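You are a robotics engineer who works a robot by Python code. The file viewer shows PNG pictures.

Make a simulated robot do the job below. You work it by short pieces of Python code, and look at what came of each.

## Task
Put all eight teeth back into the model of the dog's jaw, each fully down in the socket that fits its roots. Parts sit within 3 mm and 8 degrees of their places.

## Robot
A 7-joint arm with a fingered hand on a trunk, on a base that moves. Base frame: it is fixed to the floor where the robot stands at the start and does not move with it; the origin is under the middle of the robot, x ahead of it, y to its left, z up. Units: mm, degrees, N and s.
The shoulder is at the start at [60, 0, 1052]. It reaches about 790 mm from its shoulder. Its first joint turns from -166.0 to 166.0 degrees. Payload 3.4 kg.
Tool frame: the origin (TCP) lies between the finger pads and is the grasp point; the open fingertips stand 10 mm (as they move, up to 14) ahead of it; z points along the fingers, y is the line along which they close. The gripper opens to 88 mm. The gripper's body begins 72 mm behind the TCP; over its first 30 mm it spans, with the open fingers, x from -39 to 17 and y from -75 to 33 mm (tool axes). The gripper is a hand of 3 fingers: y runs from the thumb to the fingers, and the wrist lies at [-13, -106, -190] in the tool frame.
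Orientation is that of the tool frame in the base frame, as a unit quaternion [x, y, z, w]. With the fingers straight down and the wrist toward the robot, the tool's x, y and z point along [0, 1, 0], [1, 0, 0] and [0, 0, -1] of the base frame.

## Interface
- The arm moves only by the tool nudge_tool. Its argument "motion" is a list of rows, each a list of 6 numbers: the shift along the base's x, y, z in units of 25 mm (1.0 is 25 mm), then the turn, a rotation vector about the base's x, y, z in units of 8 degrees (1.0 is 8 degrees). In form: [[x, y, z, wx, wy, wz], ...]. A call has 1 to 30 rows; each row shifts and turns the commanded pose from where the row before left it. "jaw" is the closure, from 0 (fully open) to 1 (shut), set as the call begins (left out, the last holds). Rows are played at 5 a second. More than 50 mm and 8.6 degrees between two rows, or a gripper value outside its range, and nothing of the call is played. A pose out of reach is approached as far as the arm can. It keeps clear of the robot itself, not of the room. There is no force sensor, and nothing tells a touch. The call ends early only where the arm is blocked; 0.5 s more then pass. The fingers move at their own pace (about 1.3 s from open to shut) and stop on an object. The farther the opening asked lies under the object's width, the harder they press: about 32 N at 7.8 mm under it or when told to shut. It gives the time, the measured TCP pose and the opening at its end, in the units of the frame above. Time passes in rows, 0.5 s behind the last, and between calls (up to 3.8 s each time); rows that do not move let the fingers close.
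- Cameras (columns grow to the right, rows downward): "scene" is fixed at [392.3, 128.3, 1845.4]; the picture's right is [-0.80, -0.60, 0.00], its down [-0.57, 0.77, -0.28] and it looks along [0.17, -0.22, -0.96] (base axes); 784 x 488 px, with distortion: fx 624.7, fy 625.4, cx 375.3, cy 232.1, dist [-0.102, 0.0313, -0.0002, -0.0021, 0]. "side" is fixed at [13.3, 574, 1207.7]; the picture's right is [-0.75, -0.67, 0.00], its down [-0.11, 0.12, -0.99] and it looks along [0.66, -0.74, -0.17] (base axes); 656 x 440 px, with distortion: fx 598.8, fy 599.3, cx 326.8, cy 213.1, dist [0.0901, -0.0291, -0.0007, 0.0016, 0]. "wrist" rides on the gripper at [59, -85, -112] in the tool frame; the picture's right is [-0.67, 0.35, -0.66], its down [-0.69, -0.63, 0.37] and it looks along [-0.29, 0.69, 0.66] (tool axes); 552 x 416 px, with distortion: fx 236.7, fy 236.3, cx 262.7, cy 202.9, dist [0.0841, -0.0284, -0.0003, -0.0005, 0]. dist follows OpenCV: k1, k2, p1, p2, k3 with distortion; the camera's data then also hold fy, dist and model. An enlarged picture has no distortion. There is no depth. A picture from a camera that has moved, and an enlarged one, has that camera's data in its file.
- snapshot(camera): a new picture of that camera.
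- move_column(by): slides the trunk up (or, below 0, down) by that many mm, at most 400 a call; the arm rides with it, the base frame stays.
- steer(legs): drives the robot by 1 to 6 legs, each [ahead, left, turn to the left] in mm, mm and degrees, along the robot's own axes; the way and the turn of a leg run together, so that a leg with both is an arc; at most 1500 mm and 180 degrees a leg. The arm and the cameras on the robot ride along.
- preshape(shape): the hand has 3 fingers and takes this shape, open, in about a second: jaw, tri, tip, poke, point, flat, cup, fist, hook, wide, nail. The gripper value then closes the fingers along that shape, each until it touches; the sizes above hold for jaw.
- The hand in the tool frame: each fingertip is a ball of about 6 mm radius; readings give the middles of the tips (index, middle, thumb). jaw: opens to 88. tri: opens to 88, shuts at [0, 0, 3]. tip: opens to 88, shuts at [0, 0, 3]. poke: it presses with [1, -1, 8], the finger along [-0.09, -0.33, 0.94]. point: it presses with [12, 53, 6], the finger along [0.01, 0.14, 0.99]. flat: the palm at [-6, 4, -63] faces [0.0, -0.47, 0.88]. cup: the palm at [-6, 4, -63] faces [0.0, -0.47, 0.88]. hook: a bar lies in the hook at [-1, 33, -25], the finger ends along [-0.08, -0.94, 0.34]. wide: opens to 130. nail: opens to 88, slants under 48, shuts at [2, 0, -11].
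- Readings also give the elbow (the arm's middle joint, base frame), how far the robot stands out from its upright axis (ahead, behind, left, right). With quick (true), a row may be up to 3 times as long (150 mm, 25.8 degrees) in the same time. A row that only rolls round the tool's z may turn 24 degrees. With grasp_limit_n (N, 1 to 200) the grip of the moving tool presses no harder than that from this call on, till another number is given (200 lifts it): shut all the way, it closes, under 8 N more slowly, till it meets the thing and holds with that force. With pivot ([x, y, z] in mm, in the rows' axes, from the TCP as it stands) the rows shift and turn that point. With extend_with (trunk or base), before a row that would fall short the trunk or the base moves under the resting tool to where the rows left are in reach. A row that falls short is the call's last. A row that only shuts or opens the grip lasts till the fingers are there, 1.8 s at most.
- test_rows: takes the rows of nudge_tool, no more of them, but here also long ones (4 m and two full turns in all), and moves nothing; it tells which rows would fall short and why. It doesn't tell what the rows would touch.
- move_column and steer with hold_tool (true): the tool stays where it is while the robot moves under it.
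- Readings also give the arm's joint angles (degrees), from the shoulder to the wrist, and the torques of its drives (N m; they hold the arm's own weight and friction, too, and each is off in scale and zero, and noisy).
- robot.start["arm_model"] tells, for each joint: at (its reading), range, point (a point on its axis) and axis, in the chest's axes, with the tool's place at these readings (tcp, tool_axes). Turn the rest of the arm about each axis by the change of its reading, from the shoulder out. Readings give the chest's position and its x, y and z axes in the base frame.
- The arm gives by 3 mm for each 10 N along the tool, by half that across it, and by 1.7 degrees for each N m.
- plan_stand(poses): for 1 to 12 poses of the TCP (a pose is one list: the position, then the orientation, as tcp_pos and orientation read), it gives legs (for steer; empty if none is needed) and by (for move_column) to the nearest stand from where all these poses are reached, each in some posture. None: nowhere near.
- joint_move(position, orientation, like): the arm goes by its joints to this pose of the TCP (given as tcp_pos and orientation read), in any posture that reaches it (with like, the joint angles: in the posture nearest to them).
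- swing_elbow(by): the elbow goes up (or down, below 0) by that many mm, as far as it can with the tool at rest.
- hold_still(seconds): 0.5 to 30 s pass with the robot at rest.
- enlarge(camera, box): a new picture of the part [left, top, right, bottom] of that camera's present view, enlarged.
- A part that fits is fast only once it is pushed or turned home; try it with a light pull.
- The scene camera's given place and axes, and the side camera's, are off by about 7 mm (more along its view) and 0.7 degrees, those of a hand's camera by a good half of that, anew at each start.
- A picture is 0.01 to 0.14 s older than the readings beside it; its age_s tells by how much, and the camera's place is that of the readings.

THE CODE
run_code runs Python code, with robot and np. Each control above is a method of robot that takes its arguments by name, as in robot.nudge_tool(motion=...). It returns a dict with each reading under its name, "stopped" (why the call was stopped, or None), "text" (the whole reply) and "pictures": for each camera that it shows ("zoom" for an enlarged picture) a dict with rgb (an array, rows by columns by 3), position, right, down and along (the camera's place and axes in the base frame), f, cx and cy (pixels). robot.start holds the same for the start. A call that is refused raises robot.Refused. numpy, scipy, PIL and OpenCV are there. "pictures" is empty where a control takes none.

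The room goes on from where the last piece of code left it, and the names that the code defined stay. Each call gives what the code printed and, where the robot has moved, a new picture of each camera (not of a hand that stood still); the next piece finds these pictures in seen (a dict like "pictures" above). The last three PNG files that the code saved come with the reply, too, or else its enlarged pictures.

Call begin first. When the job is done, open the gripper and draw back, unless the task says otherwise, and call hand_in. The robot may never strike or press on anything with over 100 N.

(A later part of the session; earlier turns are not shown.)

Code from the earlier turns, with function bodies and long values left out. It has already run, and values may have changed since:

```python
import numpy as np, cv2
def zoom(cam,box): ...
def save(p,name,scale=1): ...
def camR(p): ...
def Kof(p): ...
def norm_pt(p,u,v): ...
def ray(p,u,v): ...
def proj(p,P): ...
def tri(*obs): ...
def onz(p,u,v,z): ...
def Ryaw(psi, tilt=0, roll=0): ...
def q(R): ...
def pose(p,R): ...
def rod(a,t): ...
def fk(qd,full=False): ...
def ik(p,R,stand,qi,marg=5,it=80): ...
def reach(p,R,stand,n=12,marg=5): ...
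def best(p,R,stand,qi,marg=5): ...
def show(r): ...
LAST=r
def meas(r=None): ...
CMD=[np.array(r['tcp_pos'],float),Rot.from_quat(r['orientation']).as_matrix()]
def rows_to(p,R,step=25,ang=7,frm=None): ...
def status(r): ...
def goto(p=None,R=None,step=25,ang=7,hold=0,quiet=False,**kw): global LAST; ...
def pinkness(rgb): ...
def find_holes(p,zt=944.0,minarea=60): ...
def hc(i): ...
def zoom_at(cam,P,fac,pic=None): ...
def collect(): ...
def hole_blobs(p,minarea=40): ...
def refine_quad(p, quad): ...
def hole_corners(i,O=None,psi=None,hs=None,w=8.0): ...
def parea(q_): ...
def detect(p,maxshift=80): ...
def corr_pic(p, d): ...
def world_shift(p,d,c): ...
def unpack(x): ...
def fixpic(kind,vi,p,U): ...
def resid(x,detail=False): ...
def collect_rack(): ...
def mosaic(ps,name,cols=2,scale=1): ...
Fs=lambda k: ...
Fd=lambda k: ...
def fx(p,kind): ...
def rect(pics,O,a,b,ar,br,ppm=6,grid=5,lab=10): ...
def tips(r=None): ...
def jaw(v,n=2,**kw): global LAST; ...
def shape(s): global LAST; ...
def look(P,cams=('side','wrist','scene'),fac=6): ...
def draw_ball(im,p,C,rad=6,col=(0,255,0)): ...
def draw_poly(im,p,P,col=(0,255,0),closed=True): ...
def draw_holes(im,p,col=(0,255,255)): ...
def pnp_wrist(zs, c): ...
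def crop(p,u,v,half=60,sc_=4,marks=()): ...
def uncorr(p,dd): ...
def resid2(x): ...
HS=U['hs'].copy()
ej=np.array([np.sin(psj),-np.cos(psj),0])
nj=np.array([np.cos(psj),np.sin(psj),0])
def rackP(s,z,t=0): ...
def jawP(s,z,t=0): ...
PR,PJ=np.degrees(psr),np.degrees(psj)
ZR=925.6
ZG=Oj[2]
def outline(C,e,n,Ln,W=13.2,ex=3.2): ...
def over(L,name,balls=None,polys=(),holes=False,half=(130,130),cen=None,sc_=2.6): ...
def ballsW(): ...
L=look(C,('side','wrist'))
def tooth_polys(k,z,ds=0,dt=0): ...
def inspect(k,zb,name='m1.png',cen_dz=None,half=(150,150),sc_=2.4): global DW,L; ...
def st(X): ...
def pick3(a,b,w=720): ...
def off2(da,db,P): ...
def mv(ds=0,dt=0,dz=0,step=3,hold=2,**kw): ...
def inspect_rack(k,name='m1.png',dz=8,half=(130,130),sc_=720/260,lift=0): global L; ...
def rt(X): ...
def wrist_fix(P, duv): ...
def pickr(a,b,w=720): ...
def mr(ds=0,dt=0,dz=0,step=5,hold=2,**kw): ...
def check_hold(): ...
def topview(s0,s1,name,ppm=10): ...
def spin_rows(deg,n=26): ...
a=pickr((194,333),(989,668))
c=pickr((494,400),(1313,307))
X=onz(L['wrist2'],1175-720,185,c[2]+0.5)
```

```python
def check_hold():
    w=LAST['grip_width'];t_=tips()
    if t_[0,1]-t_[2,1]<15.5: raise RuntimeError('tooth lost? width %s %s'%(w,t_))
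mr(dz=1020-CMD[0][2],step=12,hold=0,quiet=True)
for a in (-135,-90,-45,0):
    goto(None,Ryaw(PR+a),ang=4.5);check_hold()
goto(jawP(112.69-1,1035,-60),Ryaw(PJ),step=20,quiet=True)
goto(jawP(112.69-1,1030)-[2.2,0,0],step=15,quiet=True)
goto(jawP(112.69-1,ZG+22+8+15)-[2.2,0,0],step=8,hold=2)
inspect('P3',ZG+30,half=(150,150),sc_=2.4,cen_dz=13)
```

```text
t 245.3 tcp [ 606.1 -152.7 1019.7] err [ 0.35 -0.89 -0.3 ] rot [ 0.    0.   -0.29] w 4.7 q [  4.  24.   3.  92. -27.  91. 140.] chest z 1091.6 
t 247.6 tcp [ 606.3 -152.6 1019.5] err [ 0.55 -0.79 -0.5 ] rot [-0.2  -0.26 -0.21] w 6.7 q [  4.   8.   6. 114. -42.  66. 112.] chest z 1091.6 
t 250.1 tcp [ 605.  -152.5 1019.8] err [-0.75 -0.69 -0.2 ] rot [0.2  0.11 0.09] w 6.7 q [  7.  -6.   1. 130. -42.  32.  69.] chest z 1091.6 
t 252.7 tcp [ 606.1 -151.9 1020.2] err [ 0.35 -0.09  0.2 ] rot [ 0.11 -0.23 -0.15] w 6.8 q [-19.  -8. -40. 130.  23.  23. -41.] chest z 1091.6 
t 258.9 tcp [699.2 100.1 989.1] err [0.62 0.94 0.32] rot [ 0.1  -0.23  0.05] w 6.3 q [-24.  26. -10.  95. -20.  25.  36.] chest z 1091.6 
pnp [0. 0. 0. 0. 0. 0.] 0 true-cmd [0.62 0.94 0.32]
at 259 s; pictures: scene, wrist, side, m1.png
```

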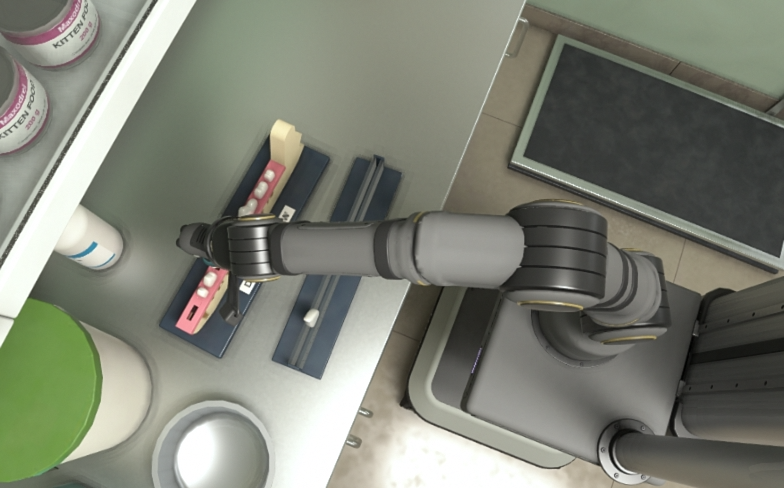

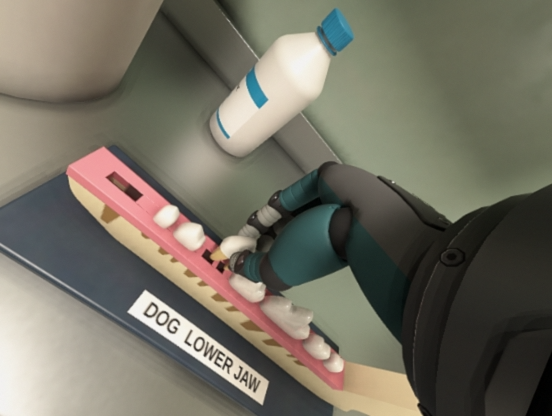

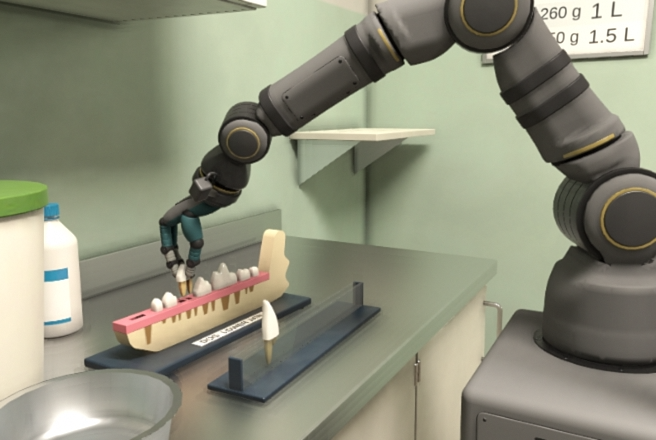

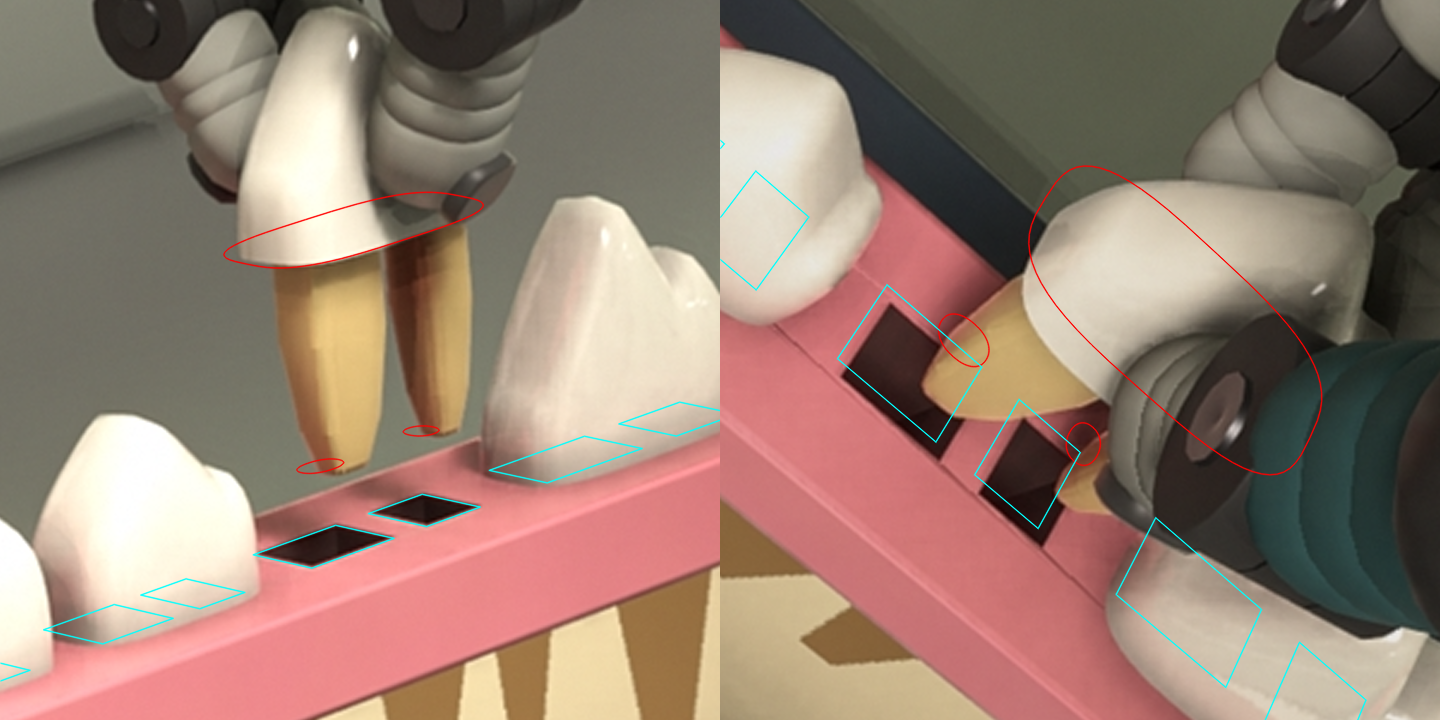

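```python
wrist_fix(jawP(112,ZG),np.array([5,18]))
print(HS[[4,5]].mean(1))
a=pick3((342,469),(949,392));b=pick3((440,431),(1075,490))
d2=off2((14,-3),(-6-5,40-18),jawP(100,ZG+30))
print('yaw',np.degrees(np.arctan2(b[1]-a[1],b[0]-a[0])))
```

```text
wrist shift s,t -1.100501685537134 1.0345954089995417
[106.9  120.25]
s,t,z [106.8  -3.3 952. ] res 0.17
s,t,z [120.18  -2.8  952.19] res 0.09
offset s,t,z [-0.17 -2.28  0.65] res 0.16
yaw 2.10678194995977
at 259 s; pictures: none, as the robot has not moved
```

```python
goto(CMD[0]+ej*0.1+nj*2.8,Ryaw(PJ-1.5),ang=2,step=2,hold=1,quiet=True)
mv(dz=-6.5,step=2.5)
inspect('P3',ZG+24,half=(150,150),sc_=2.4,cen_dz=12)
```

```text
t 260.8 tcp [702.2  98.8 981.8] err [ 0.84 -0.75 -0.48] rot [ 0.01 -0.16 -0.24] w 6.3 q [-26.  28. -12.  94. -20.  25.  39.] chest z 1091.6 
pnp [0. 0. 0. 0. 0. 0.] 0 true-cmd [ 0.84 -0.75 -0.48]
at 261 s; pictures: scene, wrist, side, m1.png
```

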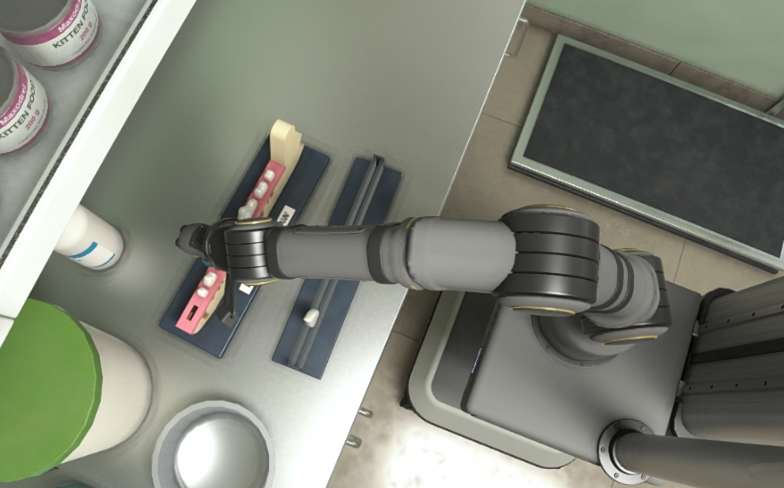

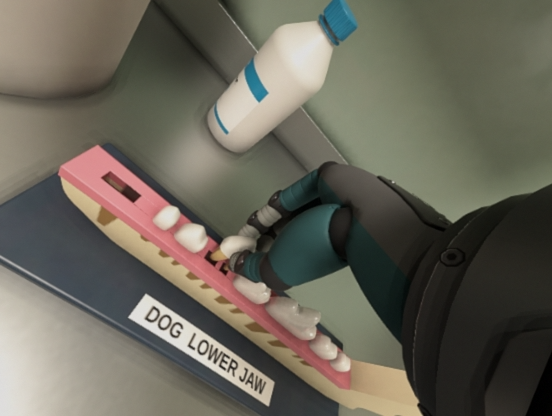

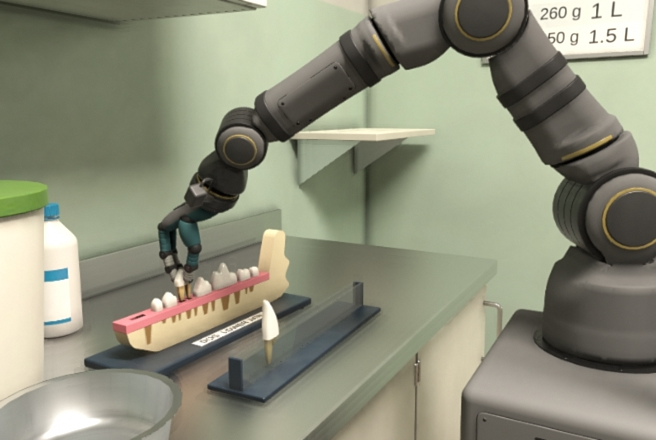

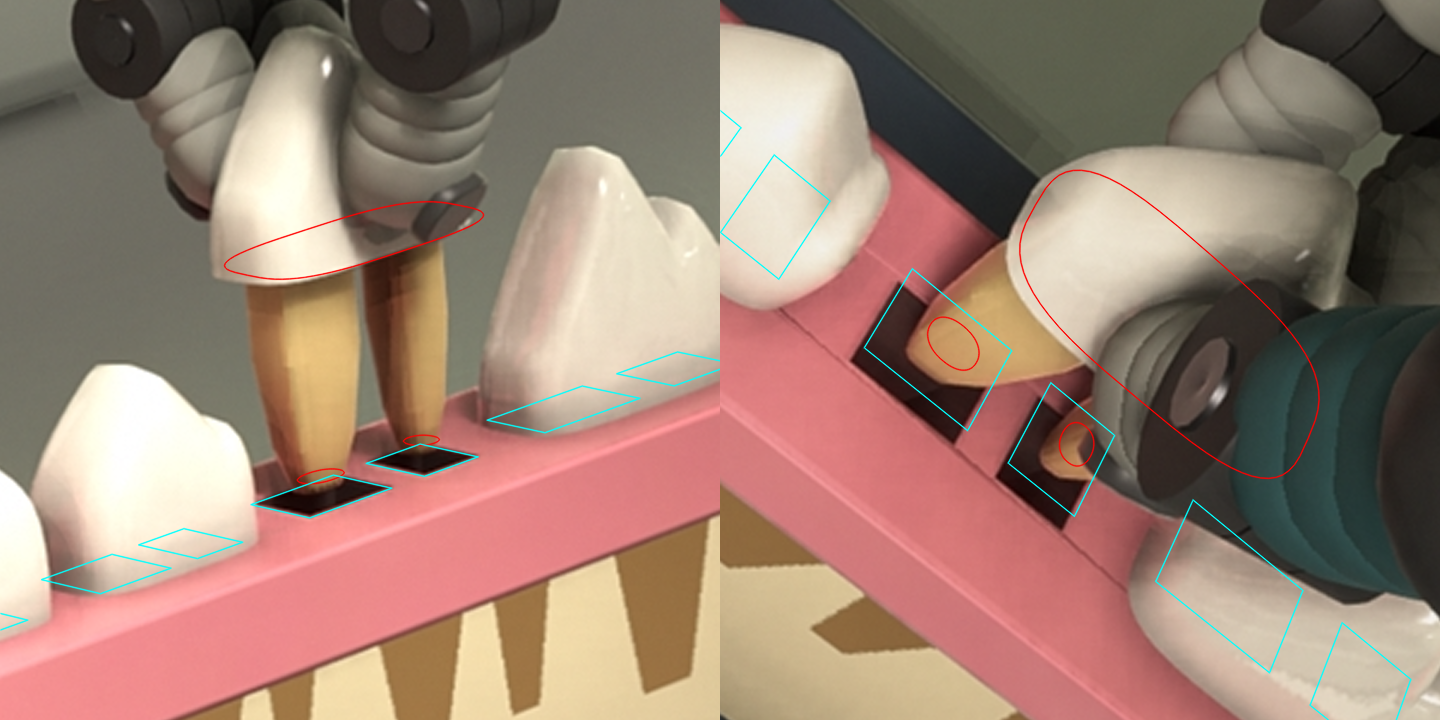

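```python
mv(0.4,0,-6,step=2,hold=0,quiet=True);mv(0,-0.3,-7,step=2)
inspect('P3',ZG+10.3,half=(150,150),sc_=2.4,cen_dz=2)
```

```text
t 263.2 tcp [701.4  99.8 967.6] err [ 0.27  0.69 -1.68] rot [ 0.01 -0.16 -0.24] w 7.1 q [-27.  29. -12.  95. -21.  23.  40.] chest z 1091.6 
pnp [0. 0. 0. 0. 0. 0.] 0 true-cmd [ 0.27  0.69 -1.68]
at 263 s; pictures: scene, wrist, side, m1.png
```

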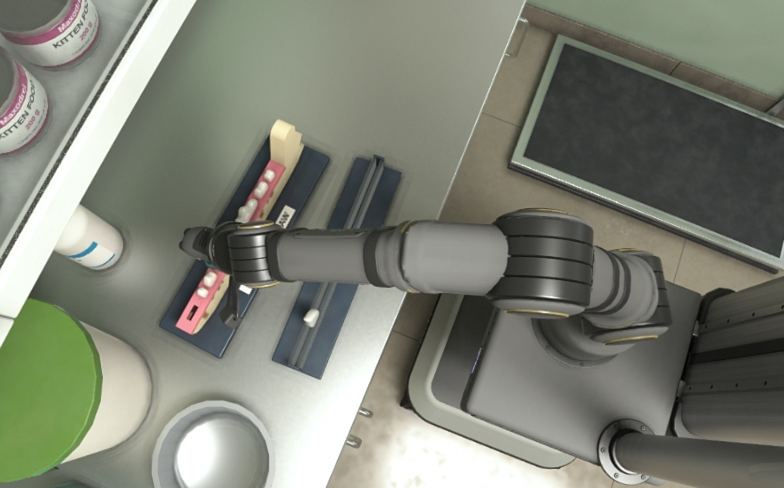

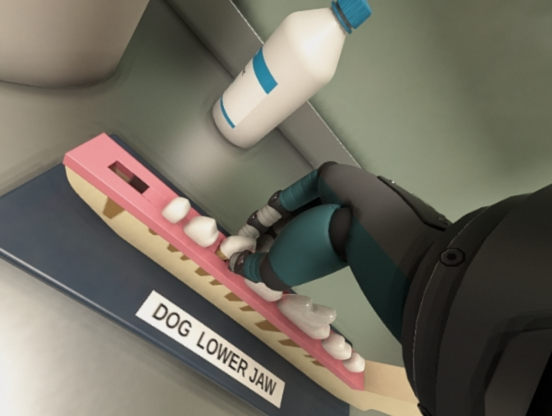

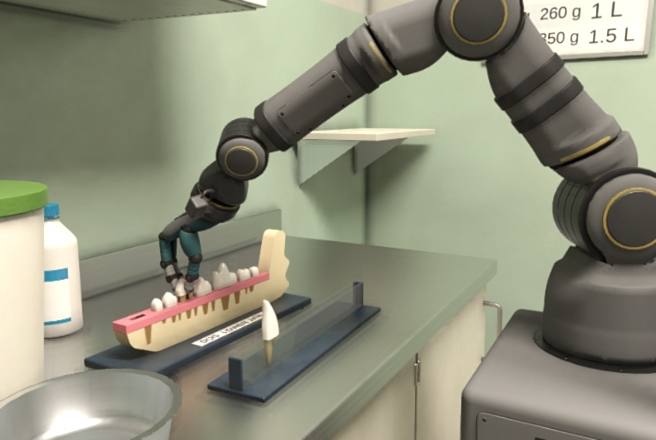

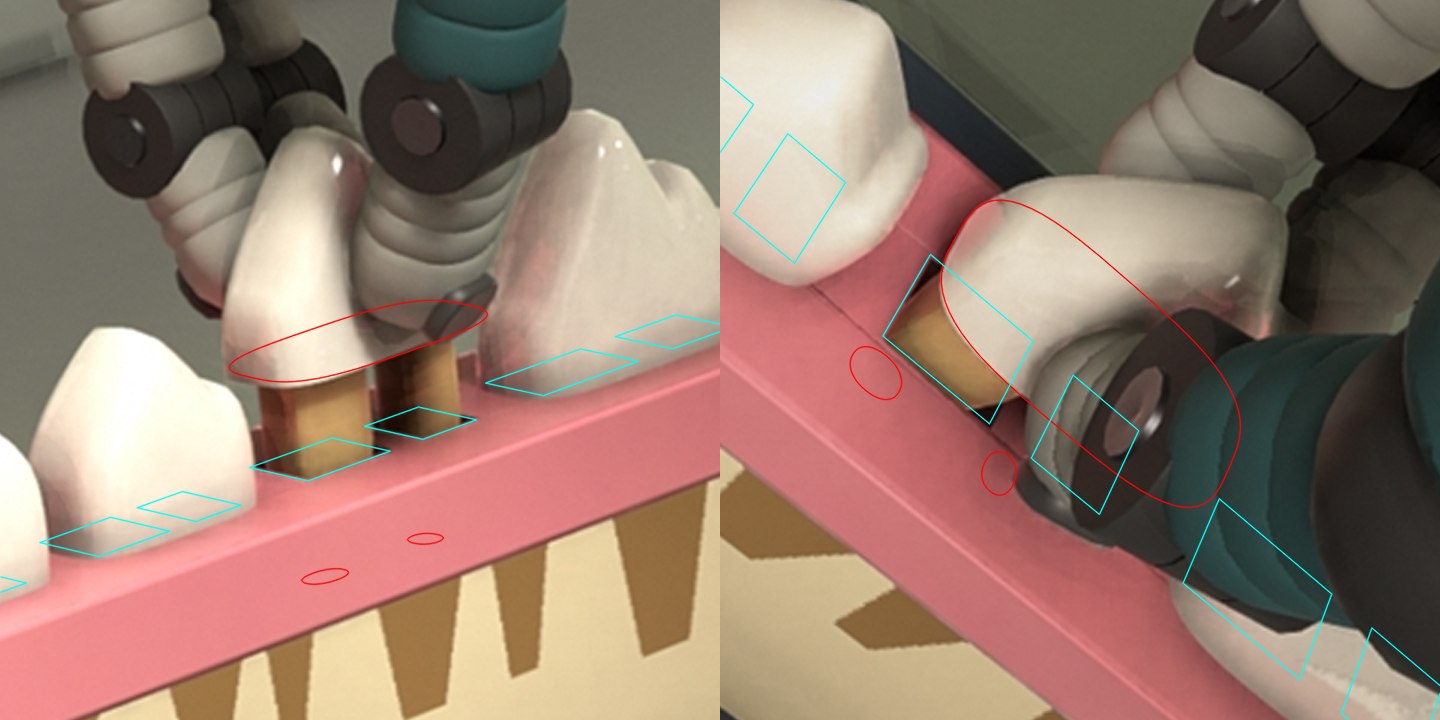

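```python
mv(0,-0.2,-10.8,step=2)
inspect('P3',ZG,half=(150,150),sc_=2.4,cen_dz=-4)
```

```text
t 264.9 tcp [701.1  98.7 959.7] err [ 0.17 -0.37  1.22] rot [ 0.01 -0.16 -0.24] w 6.1 q [-27.  30. -13.  96. -21.  21.  41.] chest z 1091.6 
pnp [0. 0. 0. 0. 0. 0.] 0 true-cmd [ 0.17 -0.37  1.22]
at 265 s; pictures: scene, wrist, side, m1.png
```

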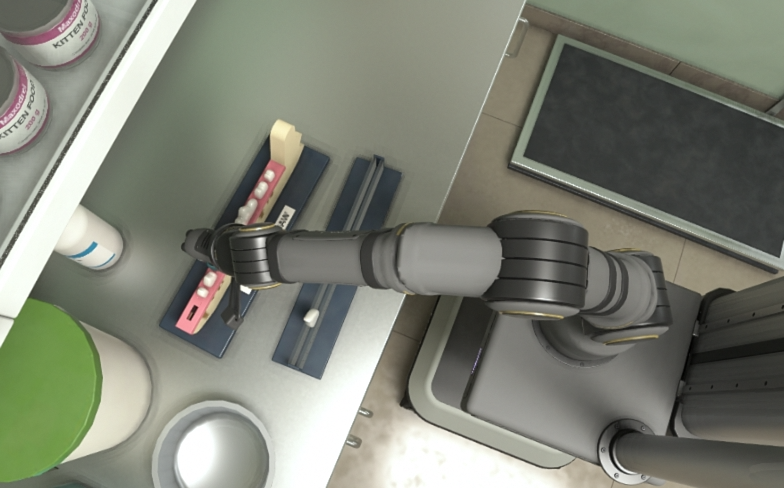

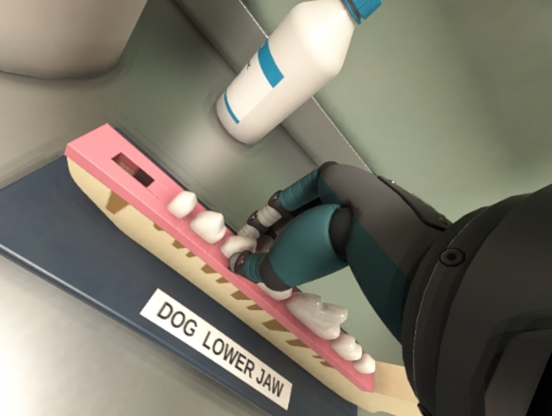

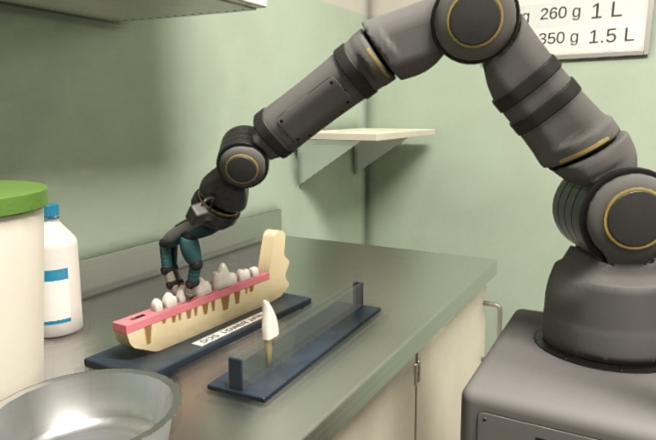

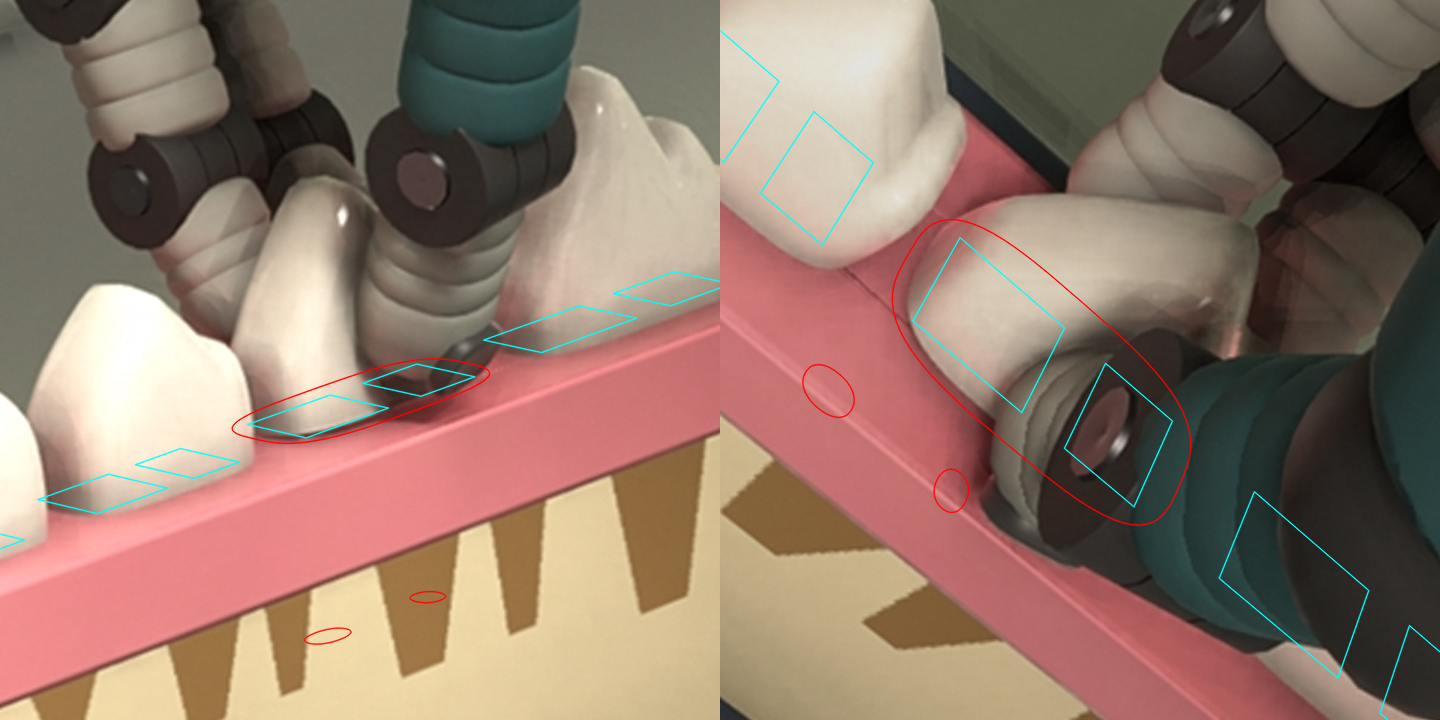

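```python
mv(dz=-1.0,hold=1)
jaw(0.68,n=3)
mv(dz=35,step=8,hold=0,quiet=True);mv(ds=20,dz=30,step=12,hold=1)
inspect('P3',ZG,'m2.png',cen_dz=-6,half=(130,130),sc_=720/260)
goto(rackP(75.2,1025)-[1.5,0,0],Ryaw(PR),step=25)
for dg in (180,):
    print(dg,robot.test_rows(motion=spin_rows(dg,24)+[[0,0,-0.85,0,0,0]]*4)['text'])
```

```text
t 265.5 tcp [701.   98.6 959.4] err [ 0.07 -0.47  1.92] rot [ 0.01 -0.16 -0.24] w 6.1 q [-27.  30. -13.  96. -21.  21.  41.] chest z 1091.6 
jaw 0.68 w 25.8 [[4.7, 19.7, 3.0], [-9.5, 20.1, 3.2], [0.3, -21.1, 2.4]] 
t 270.1 tcp [ 705.5   79.2 1022.6] err [ 1.06 -0.18  0.12] rot [ 0.01 -0.16 -0.24] w 25.8 q [-22.  23.  -9.  94. -17.  30.  32.] chest z 1091.6 
pnp [0. 0. 0. 0. 0. 0.] 0 true-cmd [ 1.06 -0.18  0.12]
t 272.0 tcp [ 542.9   80.2 1024.9] err [ 0.24 -0.31 -0.1 ] rot [ 0.02 -0.16 -0.15] w 25.8 q [-35.  -6.  -7. 128. -37.  28.  55.] chest z 1091.6 
180 every row is in reach
fingertips at the last pose, as now bent (base frame): [[526.0, 71.0, 936.0], [522.0, 84.0, 937.0], [564.0, 86.0, 937.0]]
at 272 s; pictures: scene, wrist, side, m2.png
```

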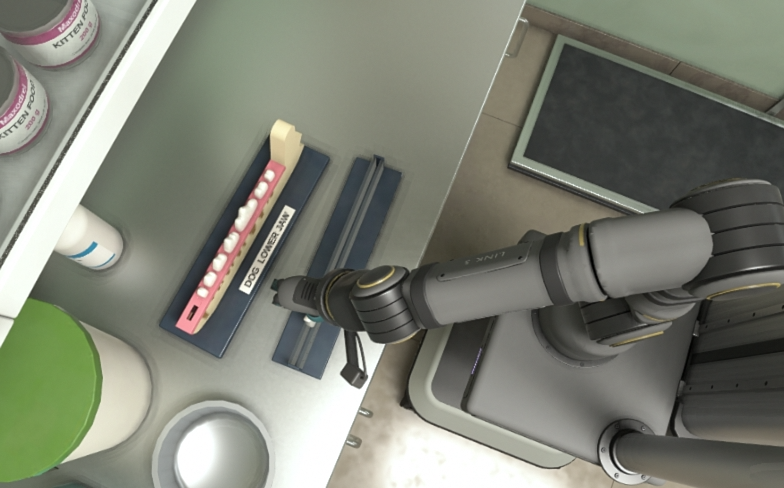

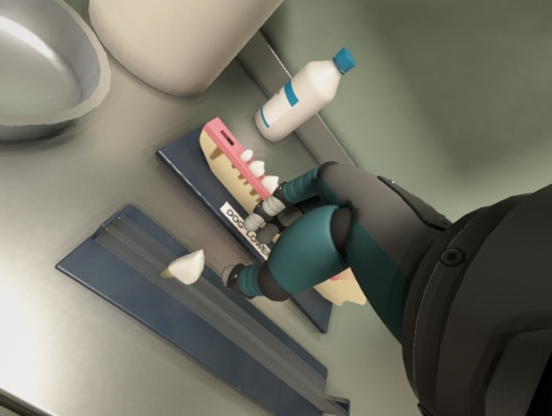

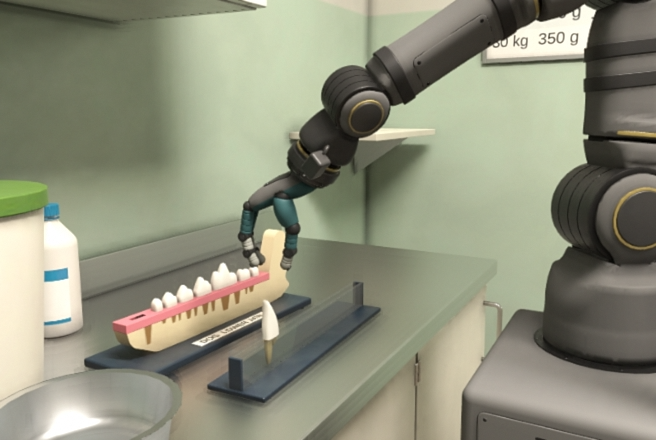

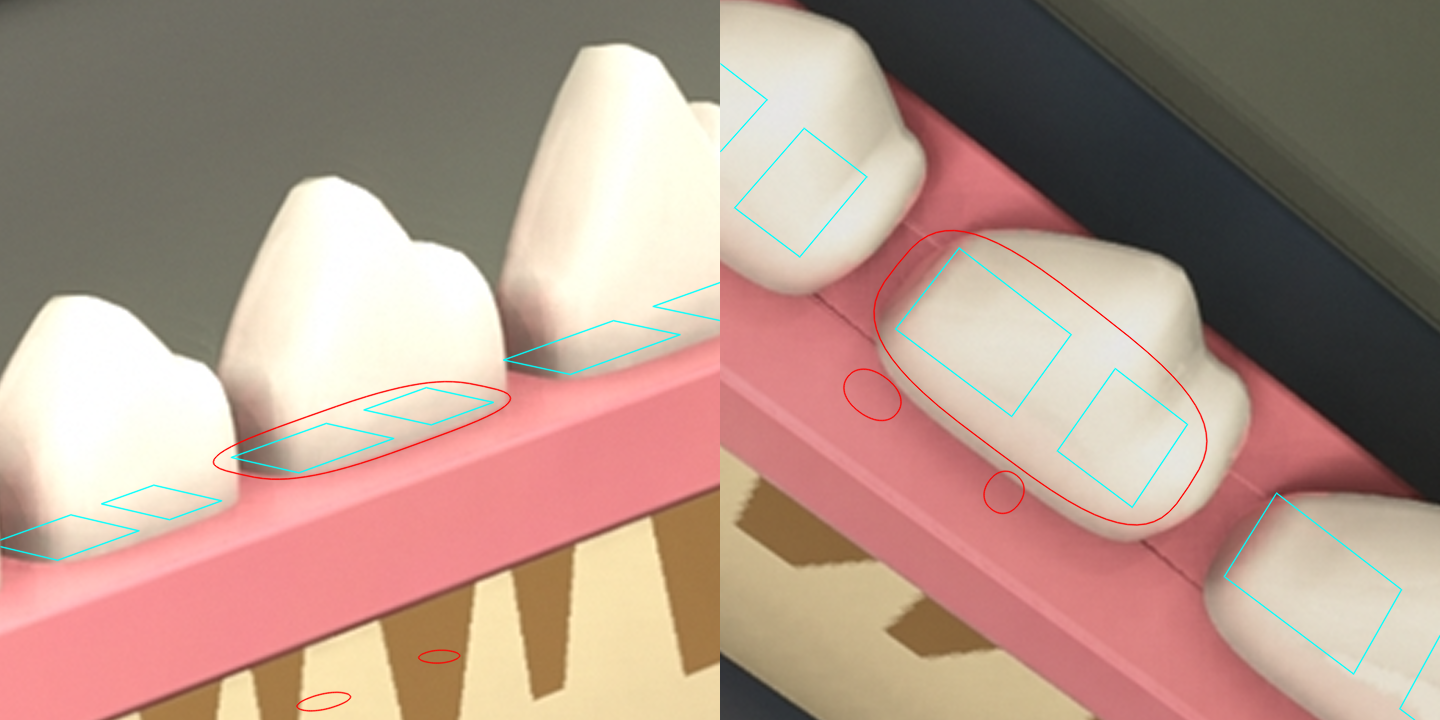

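```python
for a in (60,120,180):
    goto(None,Ryaw(PR+a),ang=6);print(LAST['elbow'])
jaw(0.63)
goto(rackP(75.2+1.5-3,990)-[1,0,0],step=12,hold=2)
inspect_rack('C',dz=35,half=(190,190),sc_=720/380)
```

```text
t 274.6 tcp [ 542.7   80.  1024.9] err [ 0.04 -0.51 -0.1 ] rot [-0.16 -0.33  0.03] w 25.8 q [-50.   3. -43. 120.  48.  44. -84.] chest z 1091.6 
[265.3, -124.0, 1350.9]
t 277.0 tcp [ 544.6   82.2 1024.4] err [ 1.94  1.69 -0.6 ] rot [-0.3   0.12 -0.09] w 25.8 q [ -36.   28.  -36.   91.   47.   90. -131.] chest z 1091.4 
[340.3, -48.7, 1308.8]
t 279.4 tcp [ 544.    81.3 1025.4] err [1.34 0.79 0.4 ] rot [-0.21 -0.27  0.17] w 25.8 q [ -26.   39.  -11.   69.   16.  109. -166.] chest z 1091.1 
[375.4, -31.7, 1269.9]
jaw 0.63 w 29.8 [[4.8, 22.0, 4.4], [-9.4, 21.9, 3.2], [-0.8, -22.6, 2.8]] 
t 281.2 tcp [543.6  81.5 988.9] err [ 0.83 -0.46 -1.1 ] rot [-0.39 -0.13  0.01] w 29.8 q [ -26.   41.  -11.   72.   16.  104. -167.] chest z 1091.2 
tcp s,t,z [ 74.1   -0.28 988.9 ] tips [[4.8, 22.0, 4.4], [-9.4, 21.9, 3.2], [-0.8, -22.6, 2.8]]
at 281 s; pictures: scene, wrist, side, m1.png
```

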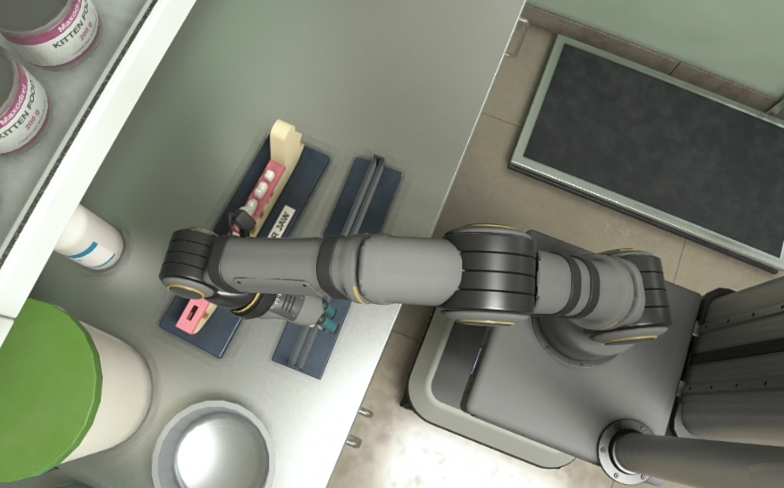

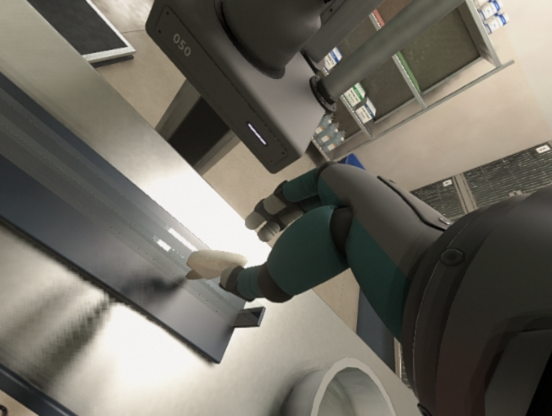

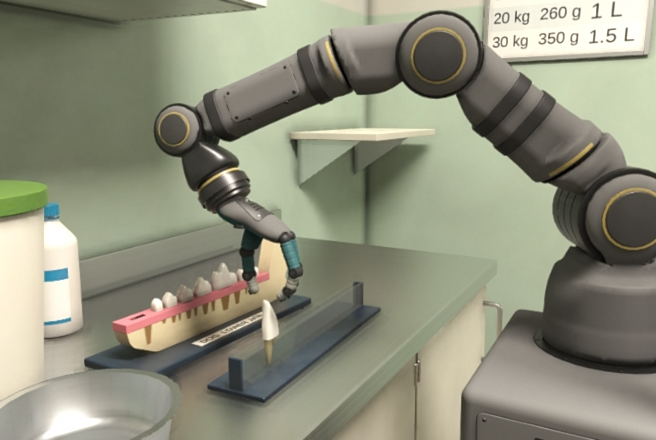

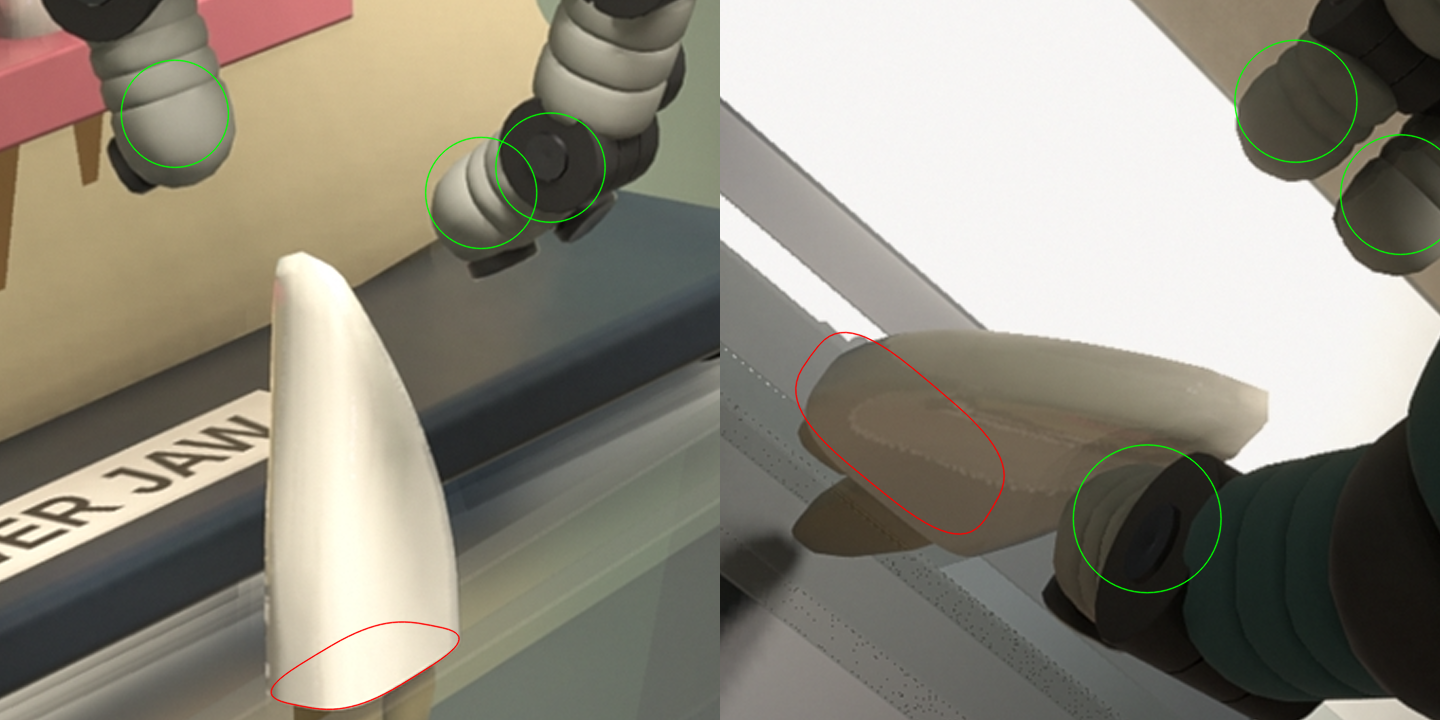

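```python
wrist_fix(rackP(75.2,ZR),np.array([12,21]))
a=pickr((180,133),(1128,543));c=pickr((487,207),(1395,215))
X=onz(L['wrist2'],1296-720,121,c[2]+0.5);print('index',rt(X))
mt=(a[1]+c[1])/2
mr(76.3-a[0],-mt*0.7,-5,hold=0,quiet=True);mr(dz=ZR+10-(a[2]+c[2])/2+5,step=7)
inspect_rack('C',dz=10,half=(170,170),sc_=720/340)
```

```text
wrist shift s,t 2.473515323863243 -0.9798928445681798
rack s,t,z [ 74.91  22.62 983.4 ] res 0.08
rack s,t,z [ 65.68 -22.37 983.79] res 0.02
index [ 80.22 -21.66 984.29]
t 283.8 tcp [544.7  81.3 942.6] err [1.65 0.71 0.59] rot [-0.23 -0.11  0.01] w 29.8 q [ -25.   45.  -10.   74.   16.   97. -168.] chest z 1091.2 
tcp s,t,z [ 74.58   0.73 942.6 ] tips [[4.8, 22.0, 4.4], [-9.4, 21.9, 3.2], [-0.8, -22.6, 2.8]]
at 284 s; pictures: scene, wrist, side, m1.png
```

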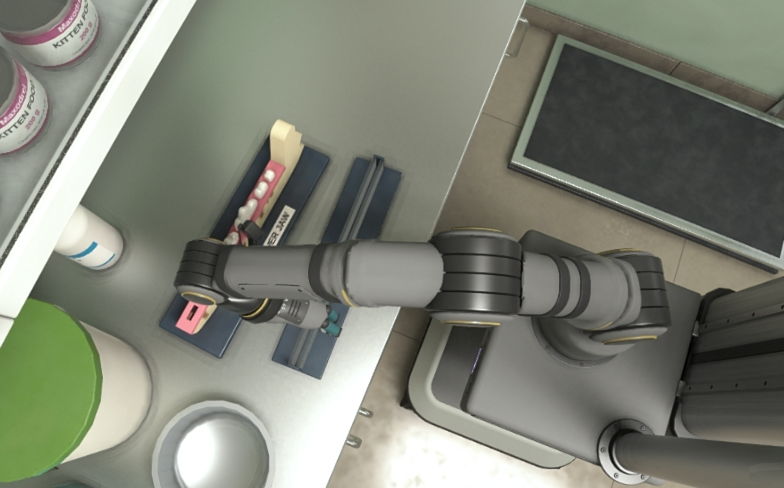

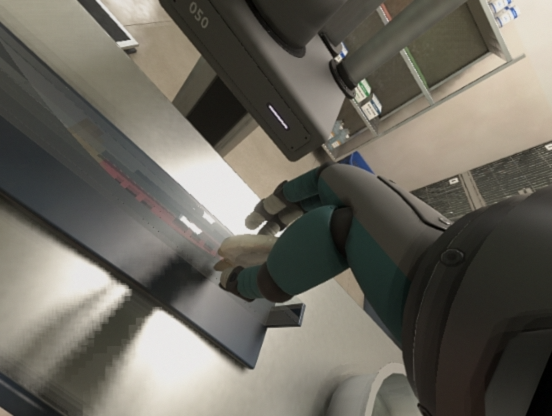

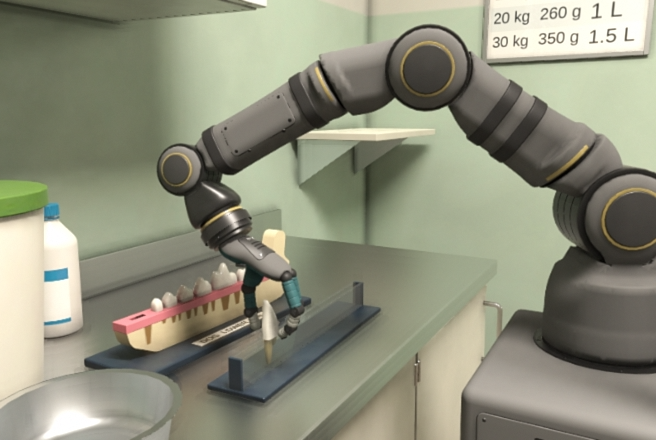

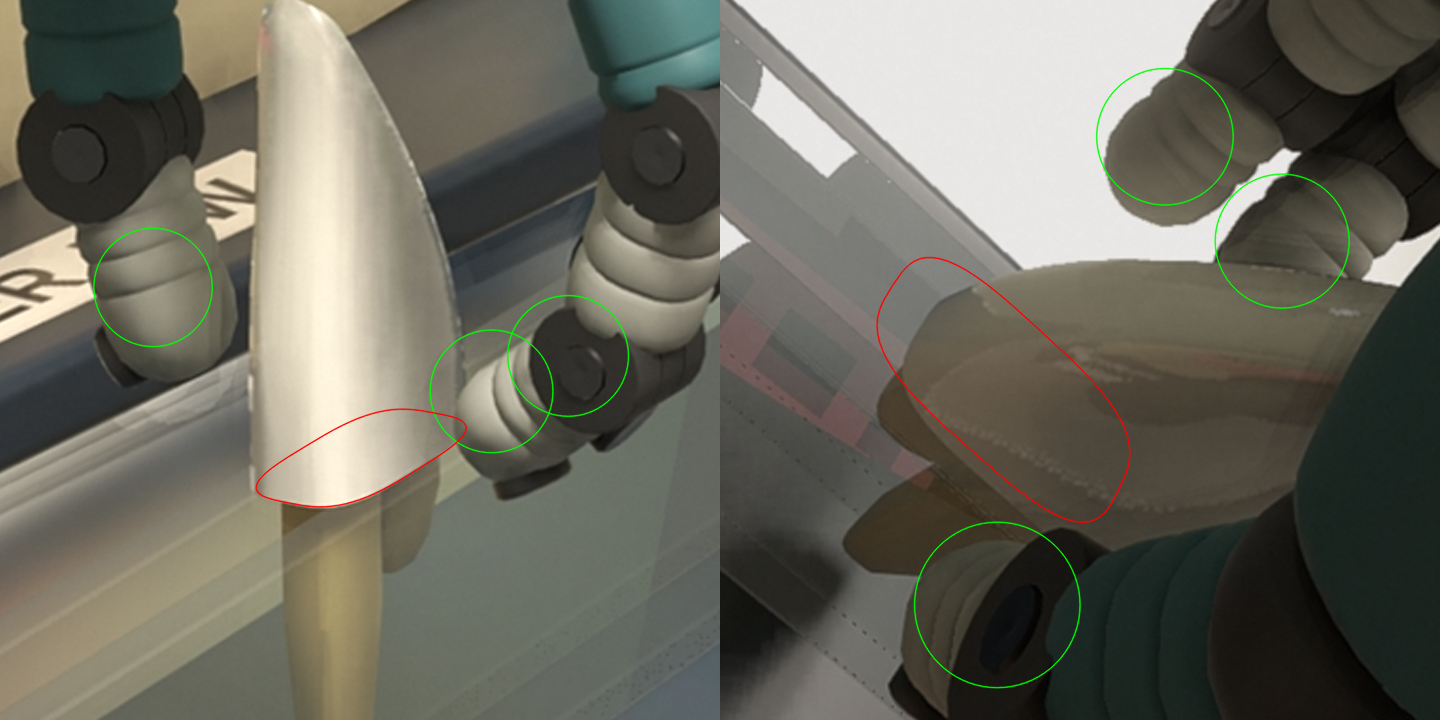

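```python
wrist_fix(rackP(75.2,ZR),np.array([27,35]))
a=pickr((175,320),(985,630));c=pickr((518,418),(1283,270))
X=onz(L['wrist2'],1171-720,160,c[2]+0.5);print('index',rt(X))
mt=(a[1]+c[1])/2
if abs(76.5-a[0])>0.8 or abs(mt)>0.8: mr(76.5-a[0],-mt*0.7,0)
jaw(0.76);jaw(1.0,n=6,grasp_limit_n=10)
inspect_rack('C',dz=5,half=(170,170),sc_=720/340)
```

```text
wrist shift s,t 3.7121979683833026 -0.7808956434537375
rack s,t,z [ 75.63  22.3  935.88] res 0.27
rack s,t,z [ 66.11 -22.9  936.34] res 0.63
index [ 80.88 -21.84 936.84]
t 284.5 tcp [545.   81.4 942.5] err [1.52 1.59 0.49] rot [-0.21 -0.27  0.01] w 29.8 q [ -25.   45.  -10.   74.   16.   97. -168.] chest z 1091.1 
jaw 0.76 w 19.8 [[5.3, 16.2, 4.5], [-9.3, 17.0, 2.2], [-0.5, -16.8, 3.2]] 
jaw 1.0 w 4.6 [[4.7, 9.2, 3.4], [-8.6, 8.2, 4.1], [-0.2, -11.1, 3.6]] 
tcp s,t,z [ 74.86  -0.9  941.5 ] tips [[4.7, 9.2, 3.4], [-8.6, 8.2, 4.1], [-0.2, -11.1, 3.6]]
at 287 s; pictures: scene, wrist, side, m1.png
```

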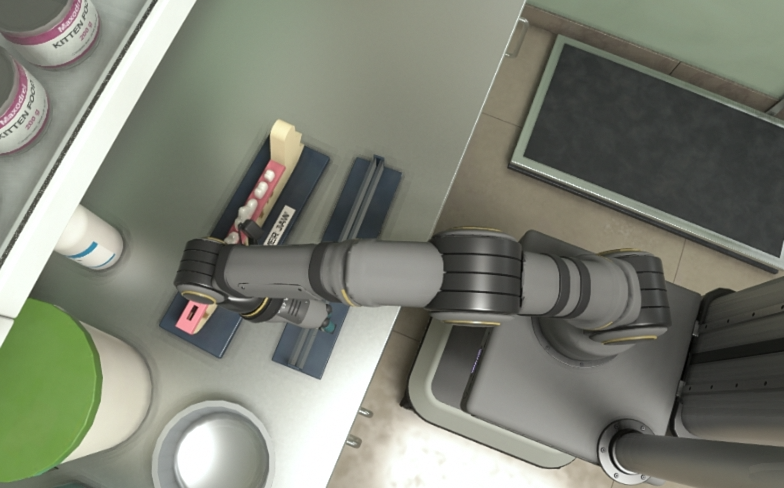

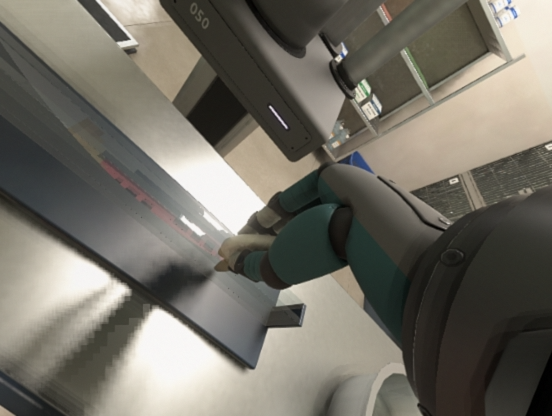

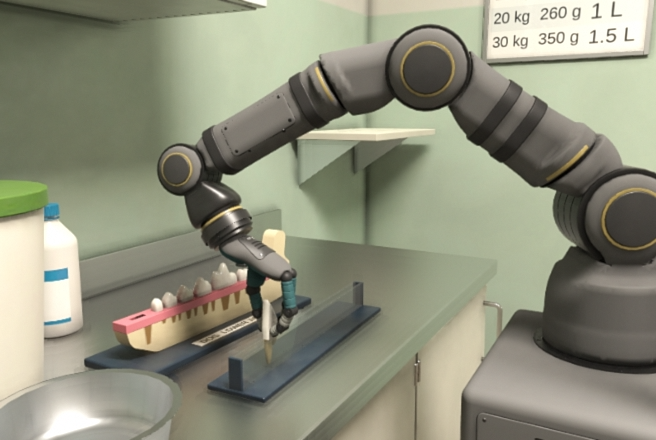

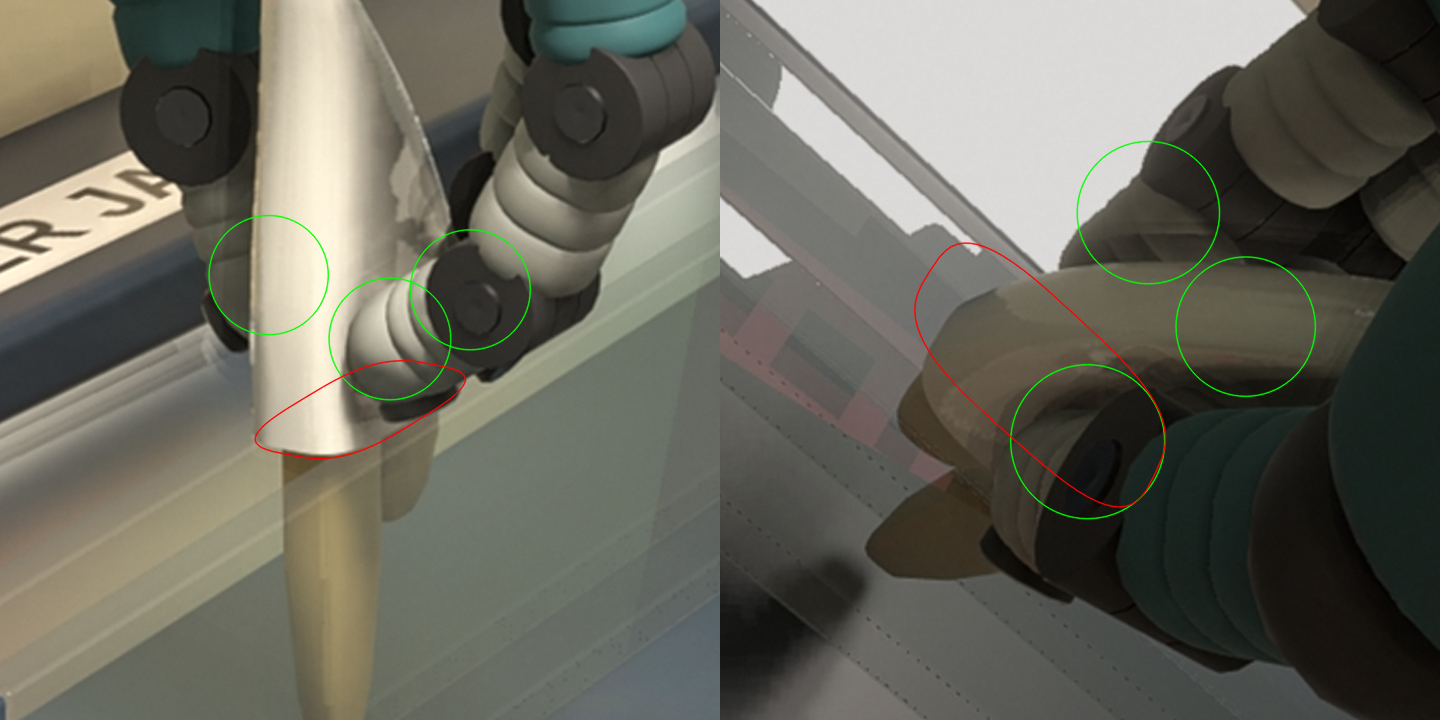

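```python
mr(dz=40,hold=0,quiet=True);mr(dz=1025-CMD[0][2],step=10,hold=0);check_hold()
for a in (120,60,0):
    goto(None,Ryaw(PR+a),ang=4.5);check_hold()
goto(jawP(29.95-1.3,1025)-[1.5,0,0],Ryaw(PJ),step=16,quiet=True)
goto(jawP(29.95-1.3,ZG+34+7+16)-[1.5,0,0],step=8,hold=2)
inspect('C',ZG+41,half=(190,190),sc_=720/380,cen_dz=20)
```

```text
t 290.7 tcp [ 545.1   80.5 1025.9] err [1.62 0.69 0.9 ] rot [-0.21 -0.27  0.01] w 4.6 q [ -24.   39.   -8.   69.   15.  109. -165.] chest z 1091.1 
t 293.9 tcp [ 543.8   78.5 1024.7] err [ 0.32 -1.31 -0.3 ] rot [-0.3   0.12 -0.09] w 5.1 q [ -19.   25.  -14.   91.   39.   85. -126.] chest z 1091.1 
t 297.1 tcp [ 544.1   79.9 1026. ] err [0.62 0.09 1.  ] rot [0.   0.   0.03] w 5.0 q [-24.   2. -16. 120.  46.  44. -83.] chest z 1091.1 
t 300.4 tcp [ 545.    80.9 1025.5] err [1.52 1.09 0.5 ] rot [-0.07 -0.09 -0.31] w 4.1 q [-12.  -5.  15. 128. -32.  27.  51.] chest z 1091.1 
t 304.5 tcp [685.1 181.9 999.8] err [ 0.36  0.98 -0.98] rot [-0.25  0.06 -0.11] w 6.1 q [-17.  33.  13.  82. -41.  38.  57.] chest z 1091.1 
pnp [0. 0. 0. 0. 0. 0.] 0 true-cmd [ 0.36  0.98 -0.98]
at 305 s; pictures: scene, wrist, side, m1.png
```

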